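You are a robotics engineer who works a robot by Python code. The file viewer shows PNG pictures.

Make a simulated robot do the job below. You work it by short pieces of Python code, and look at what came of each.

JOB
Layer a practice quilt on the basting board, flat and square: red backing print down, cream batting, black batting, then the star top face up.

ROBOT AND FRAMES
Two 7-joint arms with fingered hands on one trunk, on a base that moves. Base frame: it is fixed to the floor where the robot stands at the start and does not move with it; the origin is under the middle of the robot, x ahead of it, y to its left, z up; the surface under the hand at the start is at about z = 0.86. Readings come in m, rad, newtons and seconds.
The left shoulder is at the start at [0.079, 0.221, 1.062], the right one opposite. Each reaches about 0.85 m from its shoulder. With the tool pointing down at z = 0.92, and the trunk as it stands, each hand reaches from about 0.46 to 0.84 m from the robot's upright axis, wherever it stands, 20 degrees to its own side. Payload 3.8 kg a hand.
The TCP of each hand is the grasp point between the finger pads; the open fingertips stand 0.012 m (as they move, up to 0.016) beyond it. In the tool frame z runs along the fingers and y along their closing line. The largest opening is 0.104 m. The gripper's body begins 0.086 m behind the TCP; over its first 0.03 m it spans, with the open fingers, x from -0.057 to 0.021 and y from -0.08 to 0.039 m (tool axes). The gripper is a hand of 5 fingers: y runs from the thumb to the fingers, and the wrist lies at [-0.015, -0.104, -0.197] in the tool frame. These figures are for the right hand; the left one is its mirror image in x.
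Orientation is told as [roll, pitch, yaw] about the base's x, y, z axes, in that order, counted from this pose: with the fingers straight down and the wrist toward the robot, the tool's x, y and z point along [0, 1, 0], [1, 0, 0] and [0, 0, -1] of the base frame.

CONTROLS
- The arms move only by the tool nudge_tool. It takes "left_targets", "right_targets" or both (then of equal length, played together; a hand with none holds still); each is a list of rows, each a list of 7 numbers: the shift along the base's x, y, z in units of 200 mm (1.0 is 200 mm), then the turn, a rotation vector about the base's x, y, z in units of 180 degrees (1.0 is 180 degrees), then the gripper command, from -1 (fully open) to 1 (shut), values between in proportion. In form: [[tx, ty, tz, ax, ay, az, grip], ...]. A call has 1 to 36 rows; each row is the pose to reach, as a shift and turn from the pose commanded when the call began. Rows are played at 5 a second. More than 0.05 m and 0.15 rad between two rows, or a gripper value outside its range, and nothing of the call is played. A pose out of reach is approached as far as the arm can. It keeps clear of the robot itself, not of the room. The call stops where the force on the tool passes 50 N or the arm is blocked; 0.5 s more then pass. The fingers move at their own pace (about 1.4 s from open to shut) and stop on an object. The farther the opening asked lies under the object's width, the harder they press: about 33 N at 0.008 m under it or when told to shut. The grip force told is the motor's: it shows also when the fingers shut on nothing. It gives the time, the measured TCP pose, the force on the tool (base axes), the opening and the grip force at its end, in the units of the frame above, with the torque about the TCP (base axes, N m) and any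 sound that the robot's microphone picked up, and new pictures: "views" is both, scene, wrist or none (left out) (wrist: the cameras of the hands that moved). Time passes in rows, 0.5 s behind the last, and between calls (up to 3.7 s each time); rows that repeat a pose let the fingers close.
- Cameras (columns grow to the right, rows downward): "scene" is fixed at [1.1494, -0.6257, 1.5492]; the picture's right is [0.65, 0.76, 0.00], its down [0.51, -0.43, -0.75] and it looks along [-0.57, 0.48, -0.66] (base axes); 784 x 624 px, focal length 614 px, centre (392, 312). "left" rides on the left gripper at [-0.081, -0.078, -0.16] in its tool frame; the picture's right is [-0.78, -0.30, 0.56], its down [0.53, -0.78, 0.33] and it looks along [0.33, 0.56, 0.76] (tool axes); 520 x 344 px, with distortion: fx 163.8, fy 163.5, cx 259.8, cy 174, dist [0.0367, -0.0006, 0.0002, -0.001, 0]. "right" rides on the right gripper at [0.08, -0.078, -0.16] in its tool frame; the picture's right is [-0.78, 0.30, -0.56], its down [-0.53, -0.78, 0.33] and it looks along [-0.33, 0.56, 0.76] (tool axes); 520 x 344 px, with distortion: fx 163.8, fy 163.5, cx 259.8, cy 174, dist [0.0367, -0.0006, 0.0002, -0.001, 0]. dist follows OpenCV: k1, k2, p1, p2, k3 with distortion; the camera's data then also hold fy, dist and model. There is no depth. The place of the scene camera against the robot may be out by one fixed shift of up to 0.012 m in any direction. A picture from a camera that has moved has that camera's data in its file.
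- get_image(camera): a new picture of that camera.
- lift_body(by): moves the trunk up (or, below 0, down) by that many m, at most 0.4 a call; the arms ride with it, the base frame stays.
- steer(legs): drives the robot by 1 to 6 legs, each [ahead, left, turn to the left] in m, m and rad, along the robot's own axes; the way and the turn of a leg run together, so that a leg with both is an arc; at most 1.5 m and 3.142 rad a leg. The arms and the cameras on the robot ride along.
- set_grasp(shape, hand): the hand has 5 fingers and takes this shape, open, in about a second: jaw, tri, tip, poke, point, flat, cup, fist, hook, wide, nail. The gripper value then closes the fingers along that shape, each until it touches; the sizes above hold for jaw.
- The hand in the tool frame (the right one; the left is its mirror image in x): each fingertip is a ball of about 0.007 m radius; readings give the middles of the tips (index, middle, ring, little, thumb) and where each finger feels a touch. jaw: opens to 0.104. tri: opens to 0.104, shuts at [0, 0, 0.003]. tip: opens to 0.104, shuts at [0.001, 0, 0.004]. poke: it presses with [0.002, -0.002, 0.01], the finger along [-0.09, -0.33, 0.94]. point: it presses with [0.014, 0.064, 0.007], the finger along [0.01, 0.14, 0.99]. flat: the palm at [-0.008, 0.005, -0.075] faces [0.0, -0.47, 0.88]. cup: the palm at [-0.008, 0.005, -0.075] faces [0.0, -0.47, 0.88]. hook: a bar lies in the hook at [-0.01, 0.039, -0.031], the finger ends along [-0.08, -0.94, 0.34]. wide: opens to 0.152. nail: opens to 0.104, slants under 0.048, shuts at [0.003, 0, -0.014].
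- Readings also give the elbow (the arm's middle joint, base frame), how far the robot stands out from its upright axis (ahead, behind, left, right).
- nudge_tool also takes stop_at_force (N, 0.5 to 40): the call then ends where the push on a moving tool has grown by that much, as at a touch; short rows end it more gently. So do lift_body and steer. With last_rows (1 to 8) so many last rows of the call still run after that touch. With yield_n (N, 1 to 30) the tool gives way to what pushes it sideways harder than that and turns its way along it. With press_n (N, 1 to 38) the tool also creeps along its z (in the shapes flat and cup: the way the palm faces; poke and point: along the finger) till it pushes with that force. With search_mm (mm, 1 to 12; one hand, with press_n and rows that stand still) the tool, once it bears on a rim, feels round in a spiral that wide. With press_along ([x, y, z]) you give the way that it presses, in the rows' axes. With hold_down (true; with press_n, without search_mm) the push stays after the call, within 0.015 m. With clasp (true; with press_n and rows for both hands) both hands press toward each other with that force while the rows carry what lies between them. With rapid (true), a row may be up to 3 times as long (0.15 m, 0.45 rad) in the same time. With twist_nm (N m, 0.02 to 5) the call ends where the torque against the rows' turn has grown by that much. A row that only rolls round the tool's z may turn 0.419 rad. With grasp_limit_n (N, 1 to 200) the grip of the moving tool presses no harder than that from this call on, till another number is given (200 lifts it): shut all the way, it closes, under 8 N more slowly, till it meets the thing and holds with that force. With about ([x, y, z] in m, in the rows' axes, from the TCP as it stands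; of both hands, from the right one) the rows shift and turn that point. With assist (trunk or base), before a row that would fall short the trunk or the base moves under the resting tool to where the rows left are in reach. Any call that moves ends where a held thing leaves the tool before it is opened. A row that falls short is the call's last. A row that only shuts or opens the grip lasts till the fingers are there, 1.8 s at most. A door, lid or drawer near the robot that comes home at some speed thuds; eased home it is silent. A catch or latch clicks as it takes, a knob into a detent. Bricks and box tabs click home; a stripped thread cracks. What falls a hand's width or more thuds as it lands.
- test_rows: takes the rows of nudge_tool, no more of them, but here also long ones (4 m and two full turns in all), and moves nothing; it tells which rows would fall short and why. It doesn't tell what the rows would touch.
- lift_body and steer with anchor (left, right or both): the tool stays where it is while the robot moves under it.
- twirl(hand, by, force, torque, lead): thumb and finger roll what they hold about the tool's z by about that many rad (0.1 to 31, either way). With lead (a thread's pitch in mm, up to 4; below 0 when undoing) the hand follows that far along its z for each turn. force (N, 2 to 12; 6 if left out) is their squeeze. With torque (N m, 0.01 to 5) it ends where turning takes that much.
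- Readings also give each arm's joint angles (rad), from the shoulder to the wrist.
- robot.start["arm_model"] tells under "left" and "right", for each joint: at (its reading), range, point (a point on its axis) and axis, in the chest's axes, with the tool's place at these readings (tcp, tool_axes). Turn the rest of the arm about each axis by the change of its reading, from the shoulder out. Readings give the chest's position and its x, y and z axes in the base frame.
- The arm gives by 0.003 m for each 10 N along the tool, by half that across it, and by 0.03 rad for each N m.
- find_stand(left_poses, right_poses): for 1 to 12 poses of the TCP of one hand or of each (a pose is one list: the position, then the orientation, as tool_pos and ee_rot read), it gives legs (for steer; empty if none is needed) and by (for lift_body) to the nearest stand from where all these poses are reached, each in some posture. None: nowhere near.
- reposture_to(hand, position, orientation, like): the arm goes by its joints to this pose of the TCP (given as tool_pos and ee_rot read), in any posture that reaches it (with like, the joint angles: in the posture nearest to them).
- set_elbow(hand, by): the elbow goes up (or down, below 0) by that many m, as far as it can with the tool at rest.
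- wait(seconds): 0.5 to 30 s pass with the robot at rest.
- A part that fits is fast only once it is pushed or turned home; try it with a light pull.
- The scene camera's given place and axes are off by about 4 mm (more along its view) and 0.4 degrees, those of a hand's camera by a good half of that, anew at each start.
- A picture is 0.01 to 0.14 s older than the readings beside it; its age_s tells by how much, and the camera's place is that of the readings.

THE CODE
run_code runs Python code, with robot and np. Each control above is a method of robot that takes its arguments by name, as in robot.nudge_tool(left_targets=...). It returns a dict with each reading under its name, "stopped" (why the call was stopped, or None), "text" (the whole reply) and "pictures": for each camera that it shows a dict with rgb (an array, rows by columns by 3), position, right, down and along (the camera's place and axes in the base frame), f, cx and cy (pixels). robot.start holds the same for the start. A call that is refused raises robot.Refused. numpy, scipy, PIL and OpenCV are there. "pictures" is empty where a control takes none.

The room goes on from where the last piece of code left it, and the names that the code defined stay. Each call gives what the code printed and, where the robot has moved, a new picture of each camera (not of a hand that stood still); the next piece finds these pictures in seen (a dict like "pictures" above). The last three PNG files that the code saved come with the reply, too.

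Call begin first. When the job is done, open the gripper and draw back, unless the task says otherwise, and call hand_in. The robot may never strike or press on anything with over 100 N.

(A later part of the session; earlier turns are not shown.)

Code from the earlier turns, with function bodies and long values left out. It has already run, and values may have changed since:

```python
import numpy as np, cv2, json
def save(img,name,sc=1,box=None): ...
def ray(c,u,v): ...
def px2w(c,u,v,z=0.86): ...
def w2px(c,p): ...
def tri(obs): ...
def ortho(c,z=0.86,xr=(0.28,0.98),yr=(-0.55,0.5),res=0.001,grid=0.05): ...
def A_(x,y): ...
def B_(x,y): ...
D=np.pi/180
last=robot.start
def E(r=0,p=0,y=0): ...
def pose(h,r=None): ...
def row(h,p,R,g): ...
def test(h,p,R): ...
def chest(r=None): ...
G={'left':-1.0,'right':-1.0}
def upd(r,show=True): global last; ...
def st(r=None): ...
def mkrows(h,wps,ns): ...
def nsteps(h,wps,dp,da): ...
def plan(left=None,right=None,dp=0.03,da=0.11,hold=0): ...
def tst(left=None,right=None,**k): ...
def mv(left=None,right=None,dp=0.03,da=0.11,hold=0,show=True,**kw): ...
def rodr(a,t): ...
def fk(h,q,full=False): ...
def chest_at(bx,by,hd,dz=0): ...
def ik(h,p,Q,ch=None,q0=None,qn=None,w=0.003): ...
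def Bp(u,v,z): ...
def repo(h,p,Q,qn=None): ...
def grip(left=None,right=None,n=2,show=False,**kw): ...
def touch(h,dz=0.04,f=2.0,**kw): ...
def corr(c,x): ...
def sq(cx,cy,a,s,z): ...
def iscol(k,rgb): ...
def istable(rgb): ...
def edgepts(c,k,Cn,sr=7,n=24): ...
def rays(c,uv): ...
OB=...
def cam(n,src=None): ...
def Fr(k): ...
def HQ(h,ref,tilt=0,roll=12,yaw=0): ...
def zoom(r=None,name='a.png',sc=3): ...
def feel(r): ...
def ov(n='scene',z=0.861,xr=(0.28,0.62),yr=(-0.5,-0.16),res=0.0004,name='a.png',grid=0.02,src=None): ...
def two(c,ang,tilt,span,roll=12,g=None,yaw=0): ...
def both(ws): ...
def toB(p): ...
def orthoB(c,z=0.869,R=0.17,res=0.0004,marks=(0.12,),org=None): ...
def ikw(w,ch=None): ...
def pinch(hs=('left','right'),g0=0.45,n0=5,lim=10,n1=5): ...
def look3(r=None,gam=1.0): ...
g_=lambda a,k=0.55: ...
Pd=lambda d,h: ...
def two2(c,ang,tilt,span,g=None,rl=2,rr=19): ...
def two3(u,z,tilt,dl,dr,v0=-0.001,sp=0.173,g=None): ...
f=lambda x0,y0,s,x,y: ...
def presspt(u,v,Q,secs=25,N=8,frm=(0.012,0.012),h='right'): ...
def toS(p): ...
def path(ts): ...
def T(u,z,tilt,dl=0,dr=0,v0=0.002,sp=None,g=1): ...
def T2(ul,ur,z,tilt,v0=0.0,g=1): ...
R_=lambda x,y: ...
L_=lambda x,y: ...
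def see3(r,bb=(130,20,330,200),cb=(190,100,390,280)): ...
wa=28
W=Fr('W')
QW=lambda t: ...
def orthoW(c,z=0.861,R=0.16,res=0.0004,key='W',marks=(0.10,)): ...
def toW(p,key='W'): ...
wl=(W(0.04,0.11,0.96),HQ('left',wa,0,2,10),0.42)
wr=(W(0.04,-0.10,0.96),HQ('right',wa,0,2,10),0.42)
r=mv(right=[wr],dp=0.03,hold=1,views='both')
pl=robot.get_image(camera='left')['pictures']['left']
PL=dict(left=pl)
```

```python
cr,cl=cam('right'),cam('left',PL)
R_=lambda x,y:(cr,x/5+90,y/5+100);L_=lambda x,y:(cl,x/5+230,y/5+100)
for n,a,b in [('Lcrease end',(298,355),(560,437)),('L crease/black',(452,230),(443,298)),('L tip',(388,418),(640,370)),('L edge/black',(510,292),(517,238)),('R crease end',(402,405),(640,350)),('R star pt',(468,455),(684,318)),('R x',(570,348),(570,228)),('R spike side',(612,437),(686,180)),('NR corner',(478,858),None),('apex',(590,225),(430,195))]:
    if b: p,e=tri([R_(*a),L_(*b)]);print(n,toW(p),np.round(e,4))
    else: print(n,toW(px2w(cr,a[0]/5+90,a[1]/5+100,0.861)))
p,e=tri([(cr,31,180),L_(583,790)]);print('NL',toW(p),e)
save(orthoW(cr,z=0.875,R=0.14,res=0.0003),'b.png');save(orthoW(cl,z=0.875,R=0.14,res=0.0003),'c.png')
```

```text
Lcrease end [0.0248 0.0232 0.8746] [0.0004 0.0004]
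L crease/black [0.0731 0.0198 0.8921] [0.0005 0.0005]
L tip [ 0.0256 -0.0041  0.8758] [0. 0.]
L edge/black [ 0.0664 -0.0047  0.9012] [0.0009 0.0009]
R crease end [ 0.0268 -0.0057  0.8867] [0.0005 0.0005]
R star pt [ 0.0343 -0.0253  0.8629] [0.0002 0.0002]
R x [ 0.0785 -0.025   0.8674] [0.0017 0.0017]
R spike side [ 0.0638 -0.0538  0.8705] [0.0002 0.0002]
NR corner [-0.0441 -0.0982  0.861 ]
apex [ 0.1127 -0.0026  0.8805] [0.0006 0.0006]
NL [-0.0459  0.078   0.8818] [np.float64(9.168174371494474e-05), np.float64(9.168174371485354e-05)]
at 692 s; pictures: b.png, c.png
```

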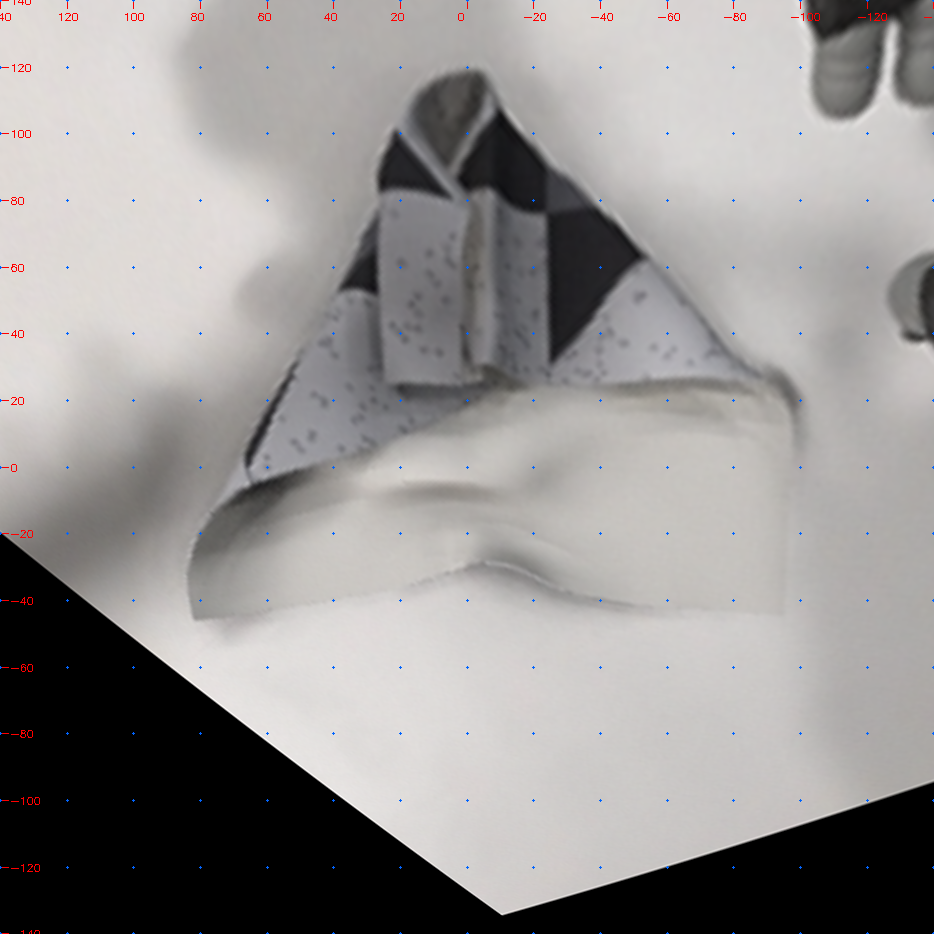

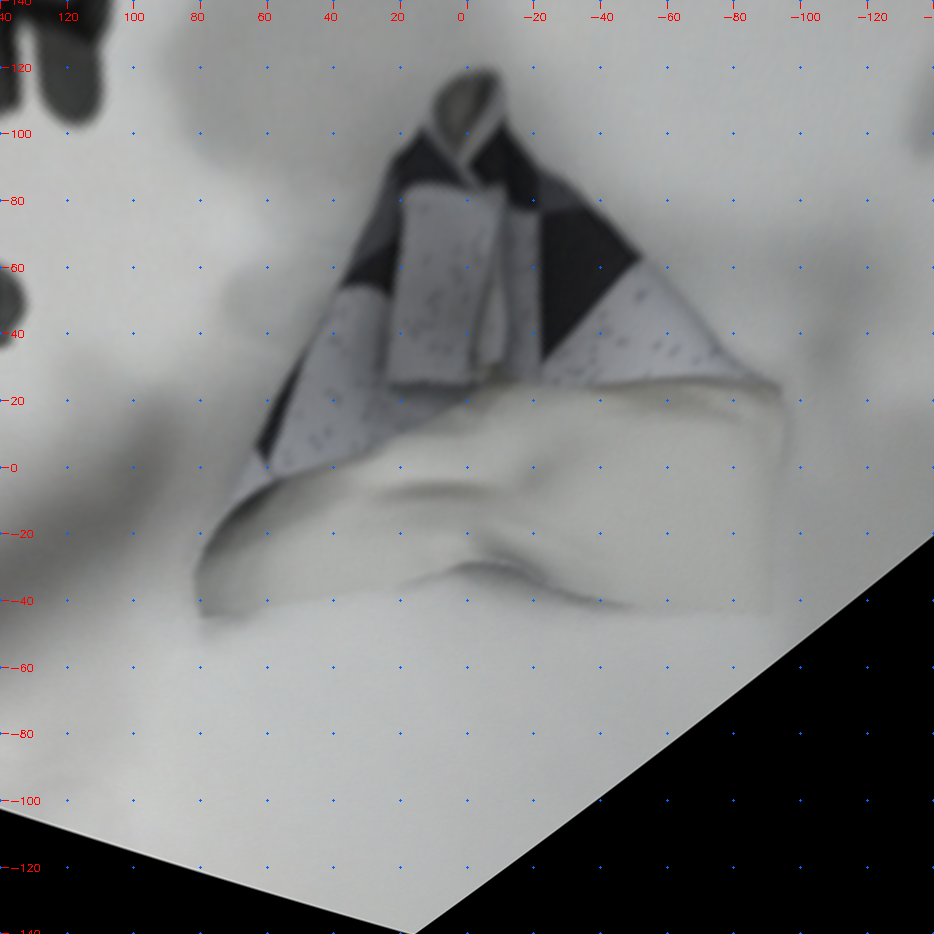

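```python
r=upd(robot.set_grasp(shape='point',hand='right'),False);G['right']=-1
print(r['right_fingertips'],r['text'][:600])
def tipw(h,i=0):
    p,Q=pose(h);R0=np.array([[0,1,0],[1,0,0],[0,0,-1]]).T
    return p+Q.apply(R0@np.array(last[h+'_fingertips'][i]))
print(toW(tipw('right')))
```

```text
[[0.0145, 0.0649, -0.0008], [-0.0101, -0.0074, -0.0522], [-0.0251, -0.0096, -0.0601], [-0.0372, -0.0105, -0.06], [0.0192, 0.0328, -0.0267]] time_s: 693.3
left_tool_pos: [0.5785, 0.301, 0.9591]
left_ee_rot: [-0.035, 0.003, 0.316]
left_wrist_force: [-0.1, 0.1, 0.4]
left_wrist_torque: [0.02, -0.02, 0.02]
left_grip_width: 0.0313
left_gripper_force: 0.1
left_shape: tri
left_fingertips: [[-0.0092, 0.0226, 0.0037], [0.0086, 0.0219, 0.0035], [0.026, -0.0068, -0.056], [0.0365, -0.0083, -0.0612], [0.0001, -0.0232, 0.0027]]
left_joint angles: [2.021, 1.169, -1.578, 1.862, 1.258, -1.262, 0.848]
left_elbow: [0.1742, 0.4158, 1.0988]
right_tool_pos: [0.6813, 0.1169, 0.9593]
right_ee_rot: [0.036, 0.001, 0.667]
right_wrist_force: [0.4, 0.3, -0.6]

[ 0.1055 -0.0749  0.9606]
at 693 s; pictures: scene, right
```

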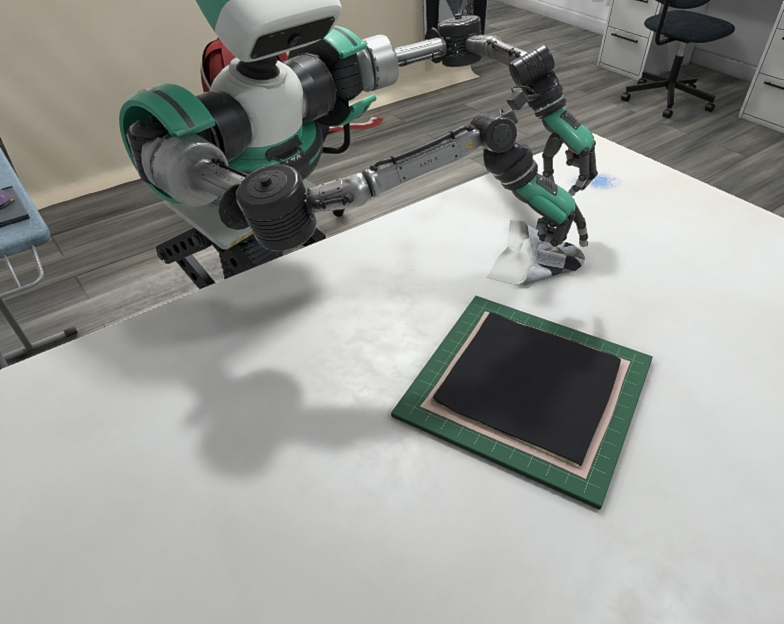

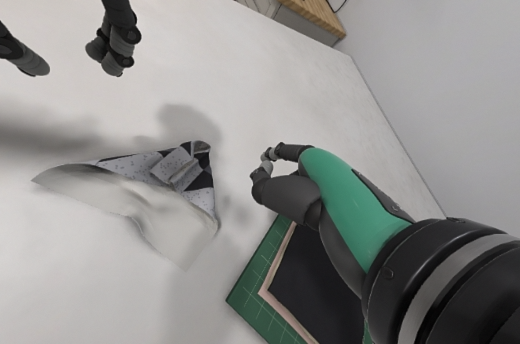

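```python
R0=np.array([[0,1,0],[1,0,0],[0,0,-1]]).T
r=upd(robot.set_grasp(shape='tri',hand='right'),False);G['right']=-1
TH=np.array(r['right_fingertips'][4]);print(TH,r['right_fingertips'])
def TT(p,Q,g=-1,off=None):
    off=TH if off is None else np.array(off)
    return (np.array(p)-Q.apply(R0@off),Q,g)
QR=HQ('right',wa+15,22,0,0)
arc=lambda a,R,z,s=-1,c=(0.112,-0.002):W(c[0]-R*np.cos(a*D),c[1]+s*R*np.sin(a*D),z)
pth=[TT(W(0.034,0.012,0.93),QR),TT(W(0.034,0.012,0.889),QR),TT(W(0.034,-0.008,0.886),QR),TT(W(0.036,-0.018,0.875),QR)]+[TT(arc(a,0.075,0.873),QR) for a in (25,45,65,85,105)]
print(tst(right=pth,dp=0.03))
r=mv(left=[(W(0.03,0.15,0.96),HQ('left',wa,0,2,20),0.42)],show=False)
r=mv(right=[pth[0]],dp=0.02,hold=1,show=False)
r=mv(right=[pth[1]],dp=0.008,hold=2,views='both')
print(toW(tipw('right',4)),toW(tipw('right',0)))
def seeW(r,bb=(130,130,330,310),cb=(230,80,430,260),ab=(460,170,660,320)):
    global PL
    PL=dict(r['pictures'])
    for h in ('left','right','scene'):
        if h not in PL: PL[h]=robot.get_image(camera=h)['pictures'][h]
    save(PL['right']['rgb'],'b.png',5,bb);save(PL['left']['rgb'],'c.png',5,cb);save(PL['scene']['rgb'],'a.png',5,ab)
seeW(r)
```

```text
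[ 0.003  -0.0542  0.003 ] [[0.0093, 0.059, 0.0032], [-0.0093, 0.0496, 0.0045], [-0.0248, -0.0077, -0.056], [-0.0364, -0.0093, -0.0625], [0.003, -0.0542, 0.003]]
every row is in reach
t 699.2 stopped: None
   left [0.5517 0.3332 0.9608] [-1.9 -0.1  7.8] F [0.4, -0.6, -0.6] w 0.0313 gf 0.0 q [ 2.    1.31 -1.54  1.87  1.4  -1.18  0.53]
   right [0.657  0.2435 0.9125] [  0.1 -21.6  42.9] F [-1.1, 1.1, 0.3] w 0.097 gf 0.0 q [ 1.7  -0.01 -1.46  1.2   0.67 -0.89  0.93]
[0.0301 0.0084 0.8891] [0.134  0.0459 0.9313]
at 700 s; pictures: scene, right, left, b.png, c.png, a.png
```

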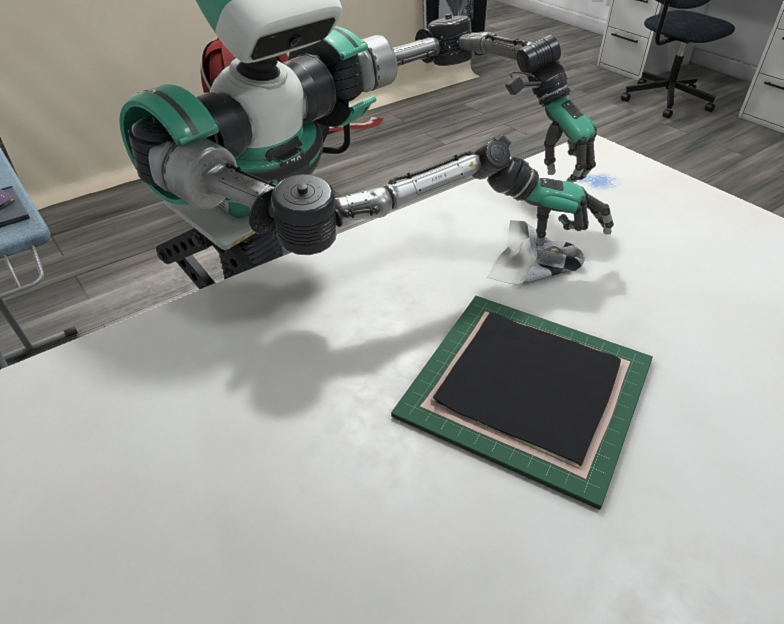

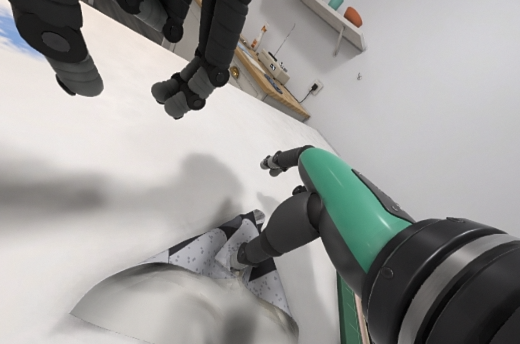

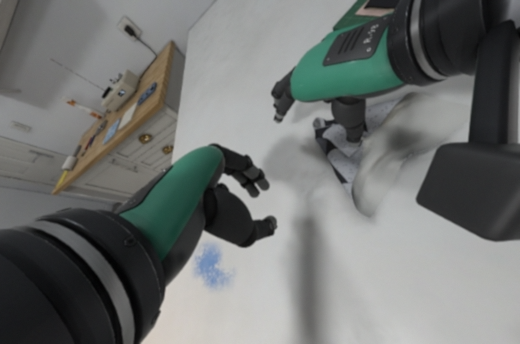

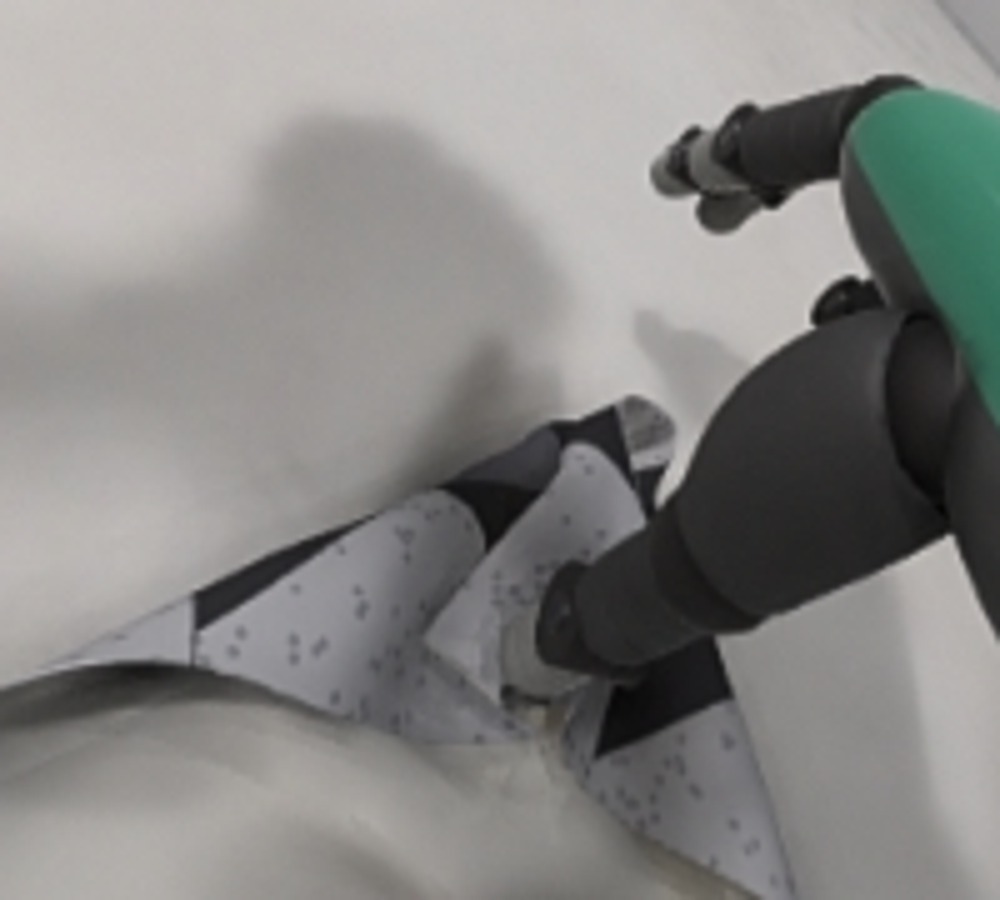

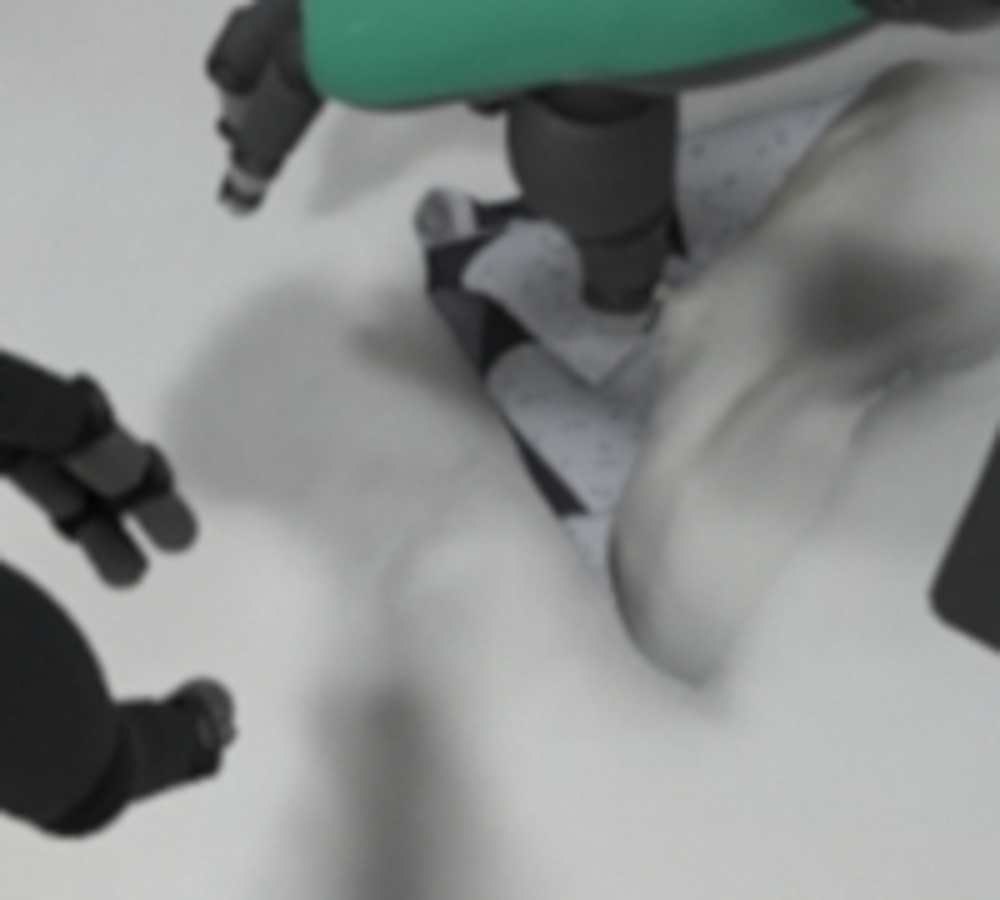

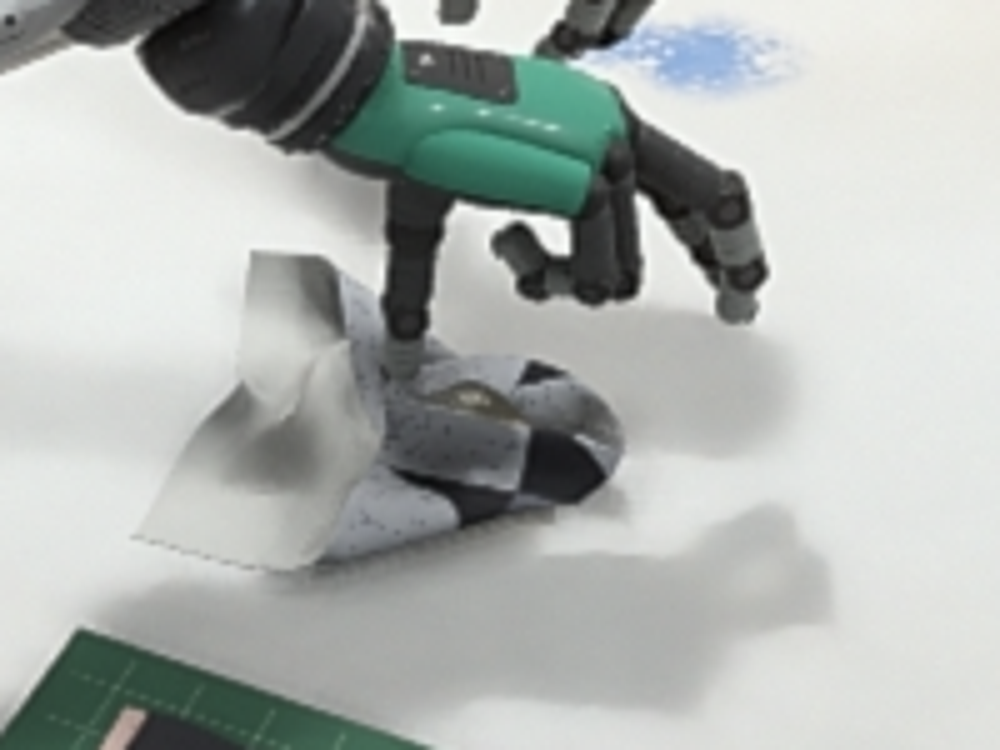

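```python
TH=np.array(last['right_fingertips'][4]);print(TH)
pth=[TT(W(0.034,0.004,0.884),QR),TT(W(0.036,-0.008,0.879),QR),TT(W(0.039,-0.018,0.874),QR)]+[TT(arc(a,0.072,0.873),QR) for a in (28,45)]
r=mv(right=pth,dp=0.005,hold=1,views='both')
print(toW(tipw('right',4)))
seeW(r,bb=(130,150,330,330))
```

```text
[-0.0003 -0.0588  0.0019]
t 705.9 stopped: None
   left [0.5518 0.3331 0.9608] [-1.9 -0.1  7.8] F [-0.2, -0.4, 0.3] w 0.0313 gf 0.0 q [ 2.    1.31 -1.54  1.87  1.4  -1.18  0.53]
   right [0.7128 0.2022 0.897 ] [  0.2 -22.   42.8] F [-0.4, -0.1, -0.3] w 0.097 gf 0.1 q [ 1.67  0.08 -1.46  1.14  0.74 -0.76  0.81]
[ 0.0601 -0.0541  0.8732]
at 706 s; pictures: scene, right, b.png, c.png, a.png
```

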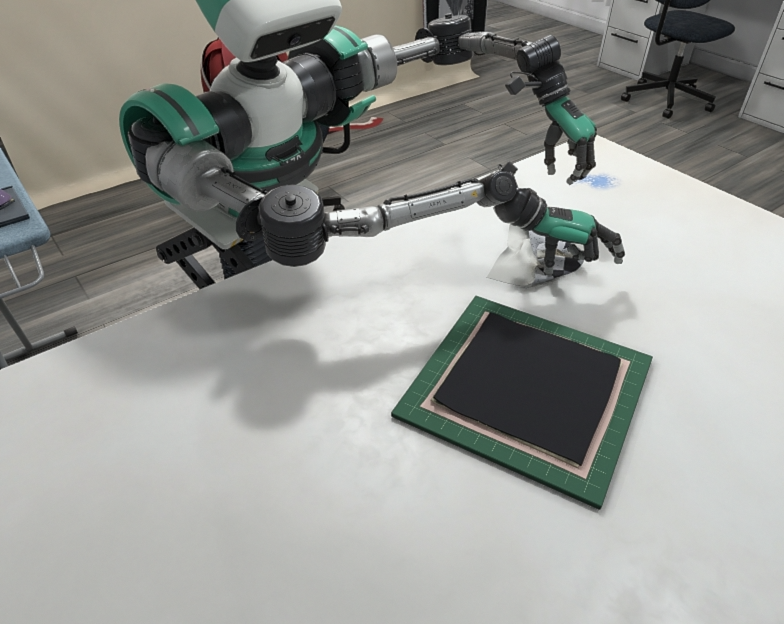

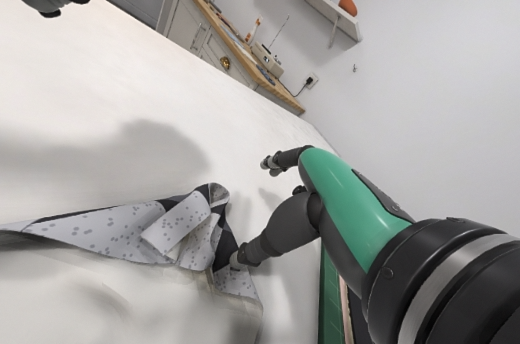

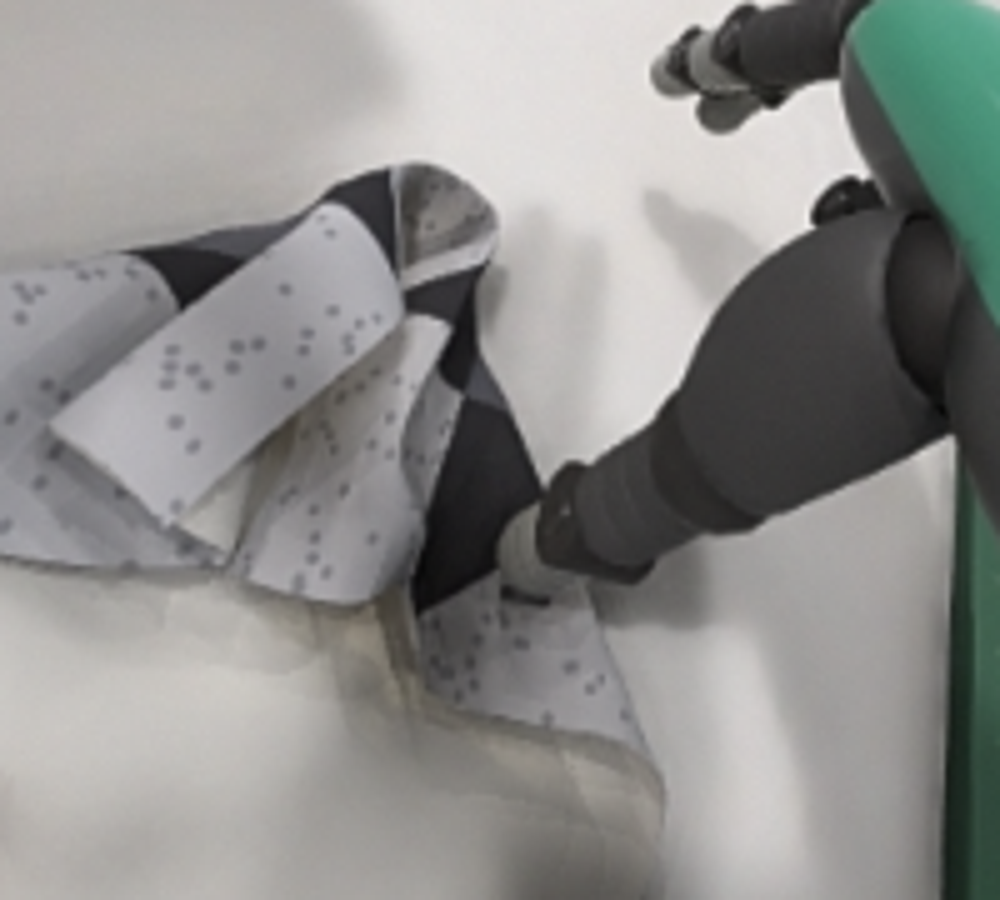

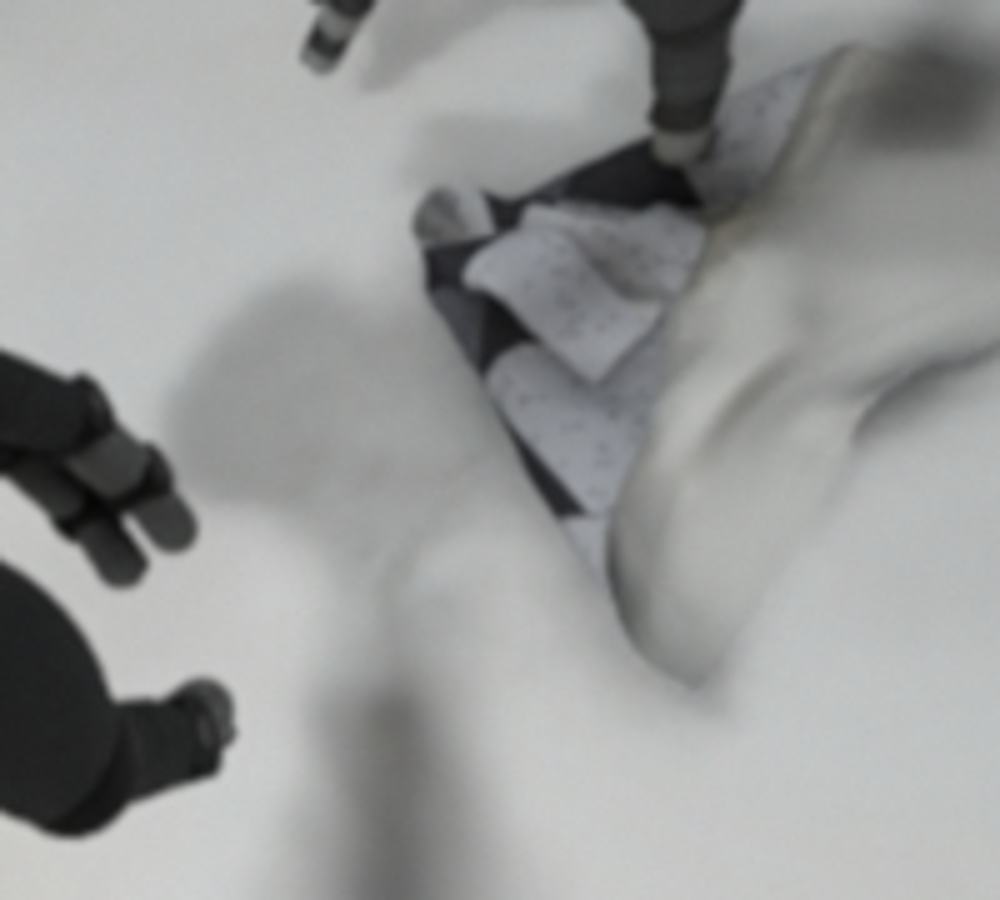

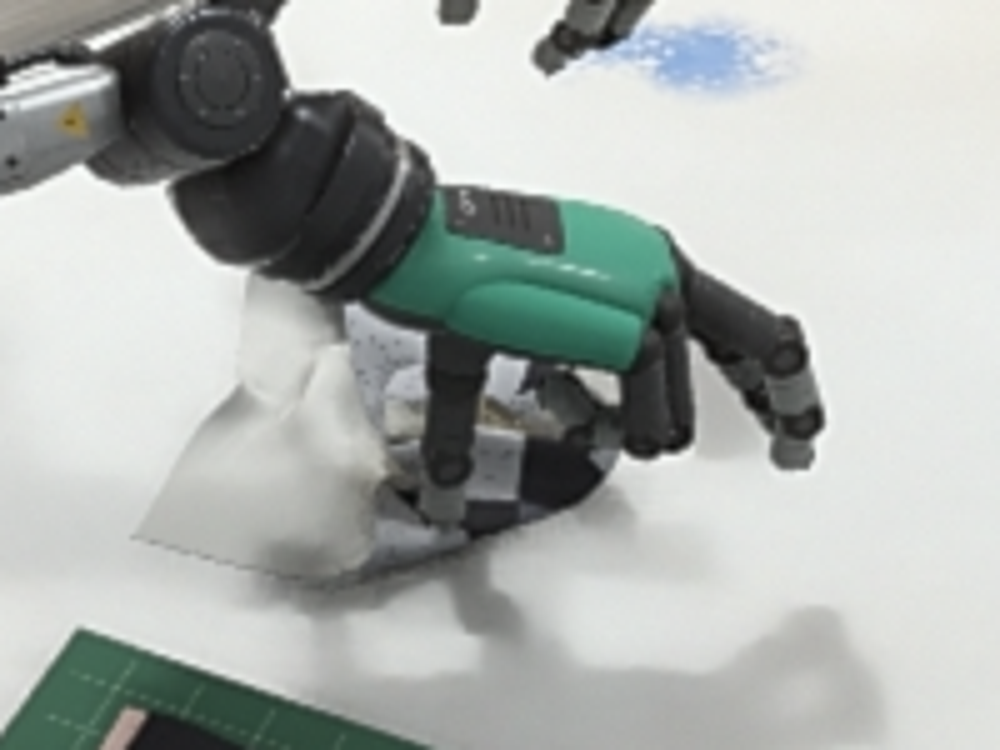

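```python
wl=(W(0.04,0.11,0.95),HQ('left',wa,0,2,10),0.55);wr=(W(0.06,-0.12,0.95),HQ('right',wa,0,2,10),0.42)
r=mv(right=[TT(W(0.06,-0.06,0.92),QR),wr],dp=0.02,show=False)
r=mv(left=[wl],dp=0.02,hold=1,views='both')
seeW(r,bb=(70,100,270,280),cb=(250,100,450,280))
```

```text
t 711.8 stopped: None
   left [0.579  0.3006 0.9494] [-2.1  0.2 17.9] F [-0.2, -0.2, -0.4] w 0.0242 gf 0.1 q [ 1.98  1.17 -1.56  1.87  1.24 -1.25  0.85]
   right [0.7046 0.1066 0.9501] [ 1.7 -0.1 38.3] F [-0.4, -0.3, 0.0] w 0.0309 gf 0.0 q [ 1.84  0.18 -1.38  1.12  1.22 -1.18  0.53]
at 712 s; pictures: scene, right, left, b.png, c.png, a.png
```

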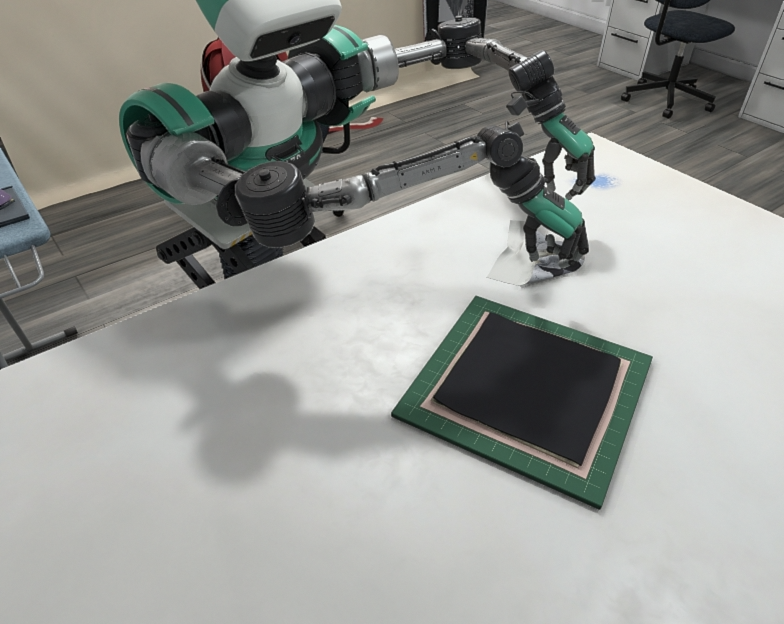

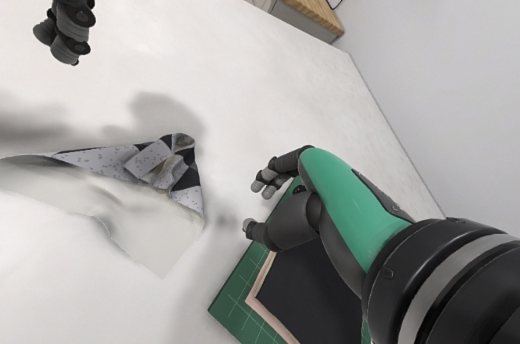

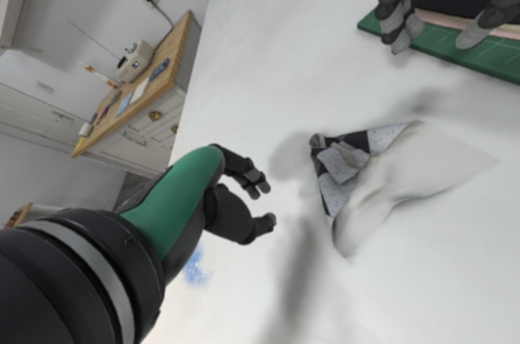

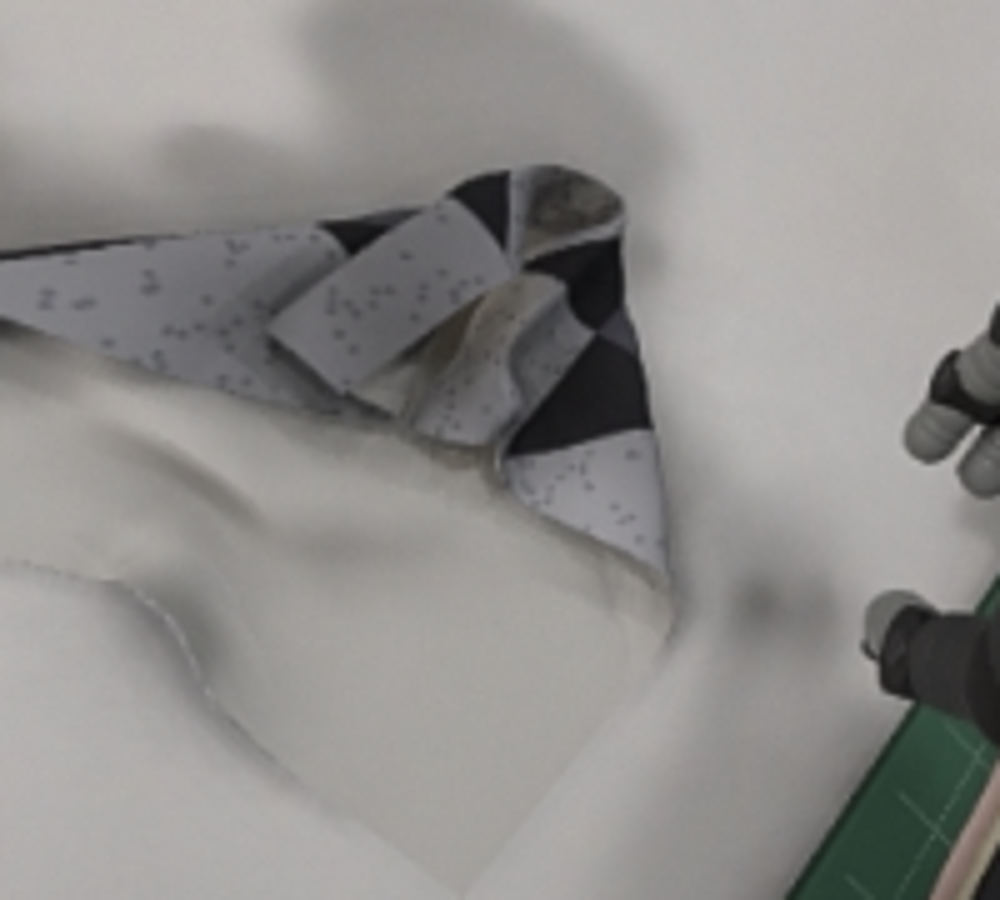

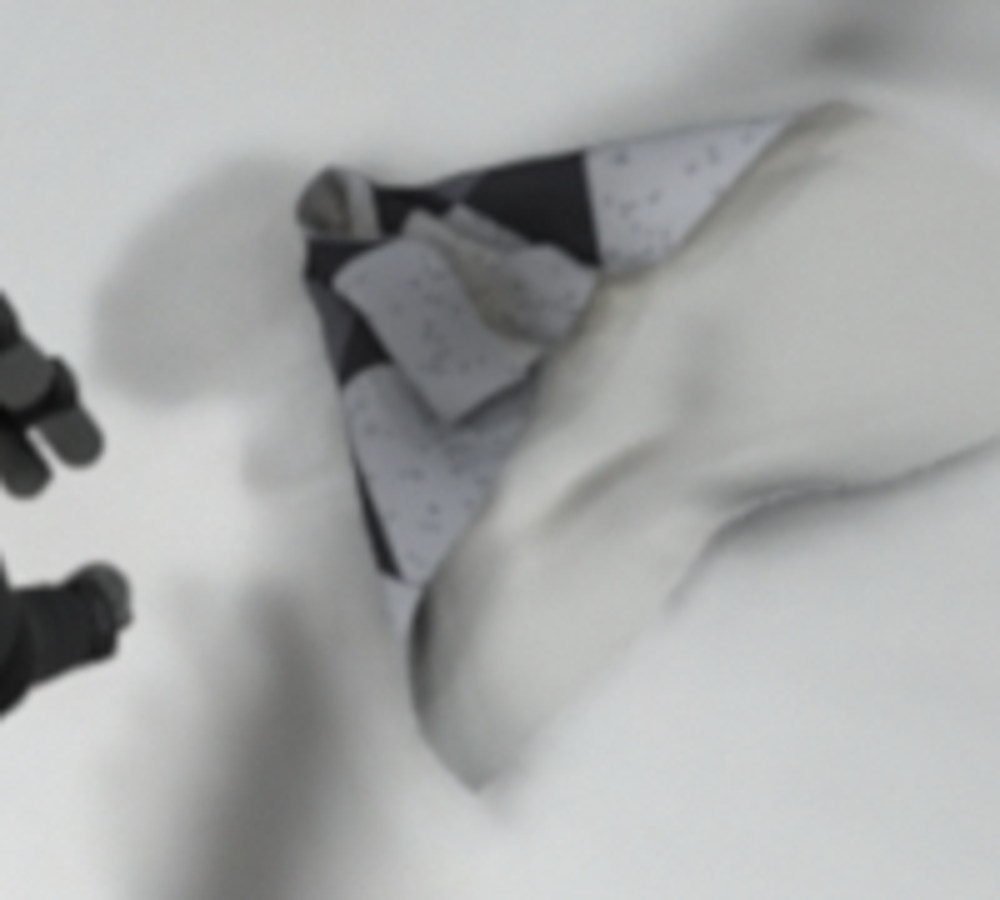

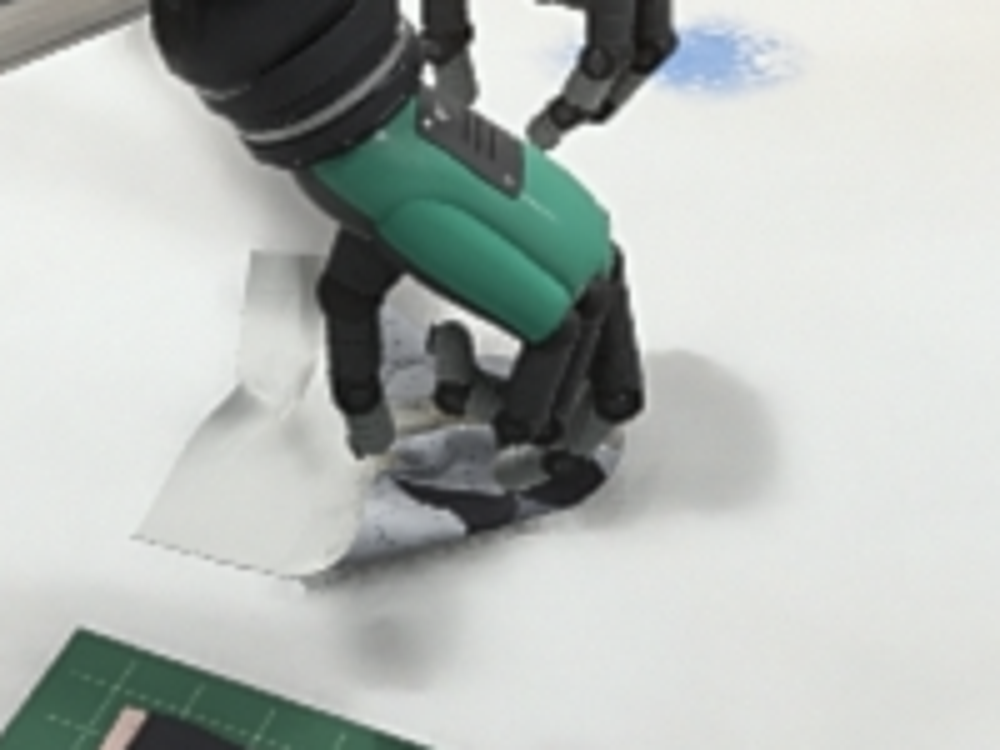

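```python
cr,cl=cam('right',PL),cam('left',PL)
R_=lambda x,y:(cr,x/5+70,y/5+100);L_=lambda x,y:(cl,x/5+250,y/5+100)
for n,a,b in [('R ridge end',(488,445),(596,272)),('R ridge mid',(516,392),(548,246)),('R ridge/black',(560,280),(418,210)),('R tip',(408,425),(553,340)),('R x',(598,332),(460,205)),('R star pt',(505,458),(600,264)),('L tip',(342,398),(543,350)),('L crease end',(270,330),(453,421)),('L edge/black',(512,268),(405,238))]:
    p,e=tri([R_(*a),L_(*b)]);print(n,toW(p),np.round(e,4))
QLh=lambda a,t=0:HQ('left',wa+a,t,2,0)
for a in (-60,-75,-90):
    print(a,tst(left=[(W(0.045,-0.018,0.95),QLh(a),0.55),(W(0.045,-0.018,0.875),QLh(a),0.55),(W(0.07,-0.06,0.92),QLh(a/2),1),(W(0.125,-0.075,0.885),QLh(-10),1)],dp=0.04,da=0.2))
```

```text
R ridge end [ 0.0373 -0.0308  0.8661] [0.0005 0.0005]
R ridge mid [ 0.0498 -0.0267  0.8732] [0.0004 0.0004]
R ridge/black [ 0.0825 -0.0122  0.8767] [0.0001 0.0001]
R tip [ 0.0319 -0.012   0.8579] [0.0008 0.0008]
R x [ 0.0868 -0.0271  0.855 ] [0.0003 0.0003]
R star pt [ 0.0399 -0.0354  0.8596] [0.0014 0.0014]
L tip [ 0.0229 -0.0026  0.8825] [0.0013 0.0013]
L crease end [0.0286 0.024  0.8662] [0.0002 0.0002]
L edge/black [ 0.0748 -0.0026  0.8813] [0.0007 0.0007]
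-60 every row is in reach
-75 every row is in reach
-90 every row is in reach
at 712 s; pictures: scene
```

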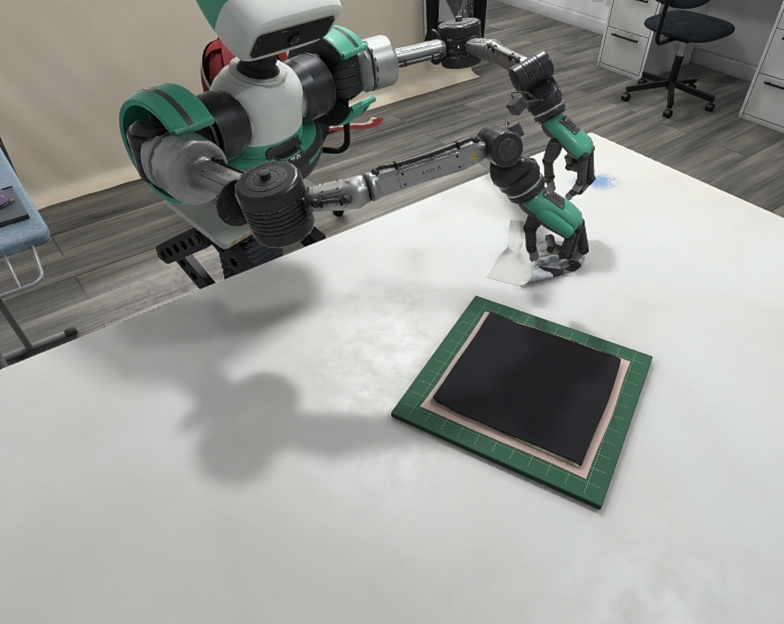

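```python
r=mv(right=[(W(0.04,-0.21,0.97),HQ('right',wa,0,2,10),0.42)],dp=0.03,show=False)
Q=QLh(-68)
r=mv(left=[(W(0.047,-0.025,0.93),Q,0.58)],dp=0.025,da=0.14,hold=1,show=False)
r=mv(left=[(W(0.047,-0.025,0.89),Q,0.58)],dp=0.012,hold=1,show=False)
r=mv(left=[(W(0.047,-0.025,0.877),Q,0.58)],dp=0.004,hold=2,show=True);print(toW(pose('left')[0]))
r=grip(left=1,n=4,grasp_limit_n=4)
r=mv(left=[(W(0.05,-0.032,0.895),QLh(-62),1),(W(0.058,-0.046,0.91),QLh(-52),1)],dp=0.006,hold=1,views='both')
seeW(r,bb=(40,40,240,220),cb=(200,130,400,310))
```

```text
t 717.6 stopped: None
   left [0.6473 0.1862 0.8775] [ -1.7   0.3 -39.6] F [0.3, 0.8, -0.2] w 0.0225 gf 0.1 q [ 1.78  0.82 -1.52  1.44  1.78 -1.   -0.35]
   right [0.7284 0.0192 0.9694] [ 2.3 -0.1 38.2] F [0.5, 0.3, 0.4] w 0.0309 gf 0.1 q [ 1.84  0.42 -1.33  1.26  1.3  -1.21  0.42]
[ 0.0467 -0.0235  0.8775]
t 721.5 stopped: None
   left [0.6697 0.1713 0.9078] [ -2.   -0.5 -23.9] F [0.4, 0.1, 0.3] w 0.0003 gf 4.2 q [ 1.87  0.77 -1.56  1.47  1.6  -0.98  0.08]
   right [0.7284 0.019  0.9695] [ 2.3 -0.1 38.2] F [1.0, 0.2, -0.3] w 0.0309 gf 0.1 q [ 1.84  0.42 -1.33  1.26  1.3  -1.21  0.42]
at 722 s; pictures: scene, right, left, b.png, c.png, a.png
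```

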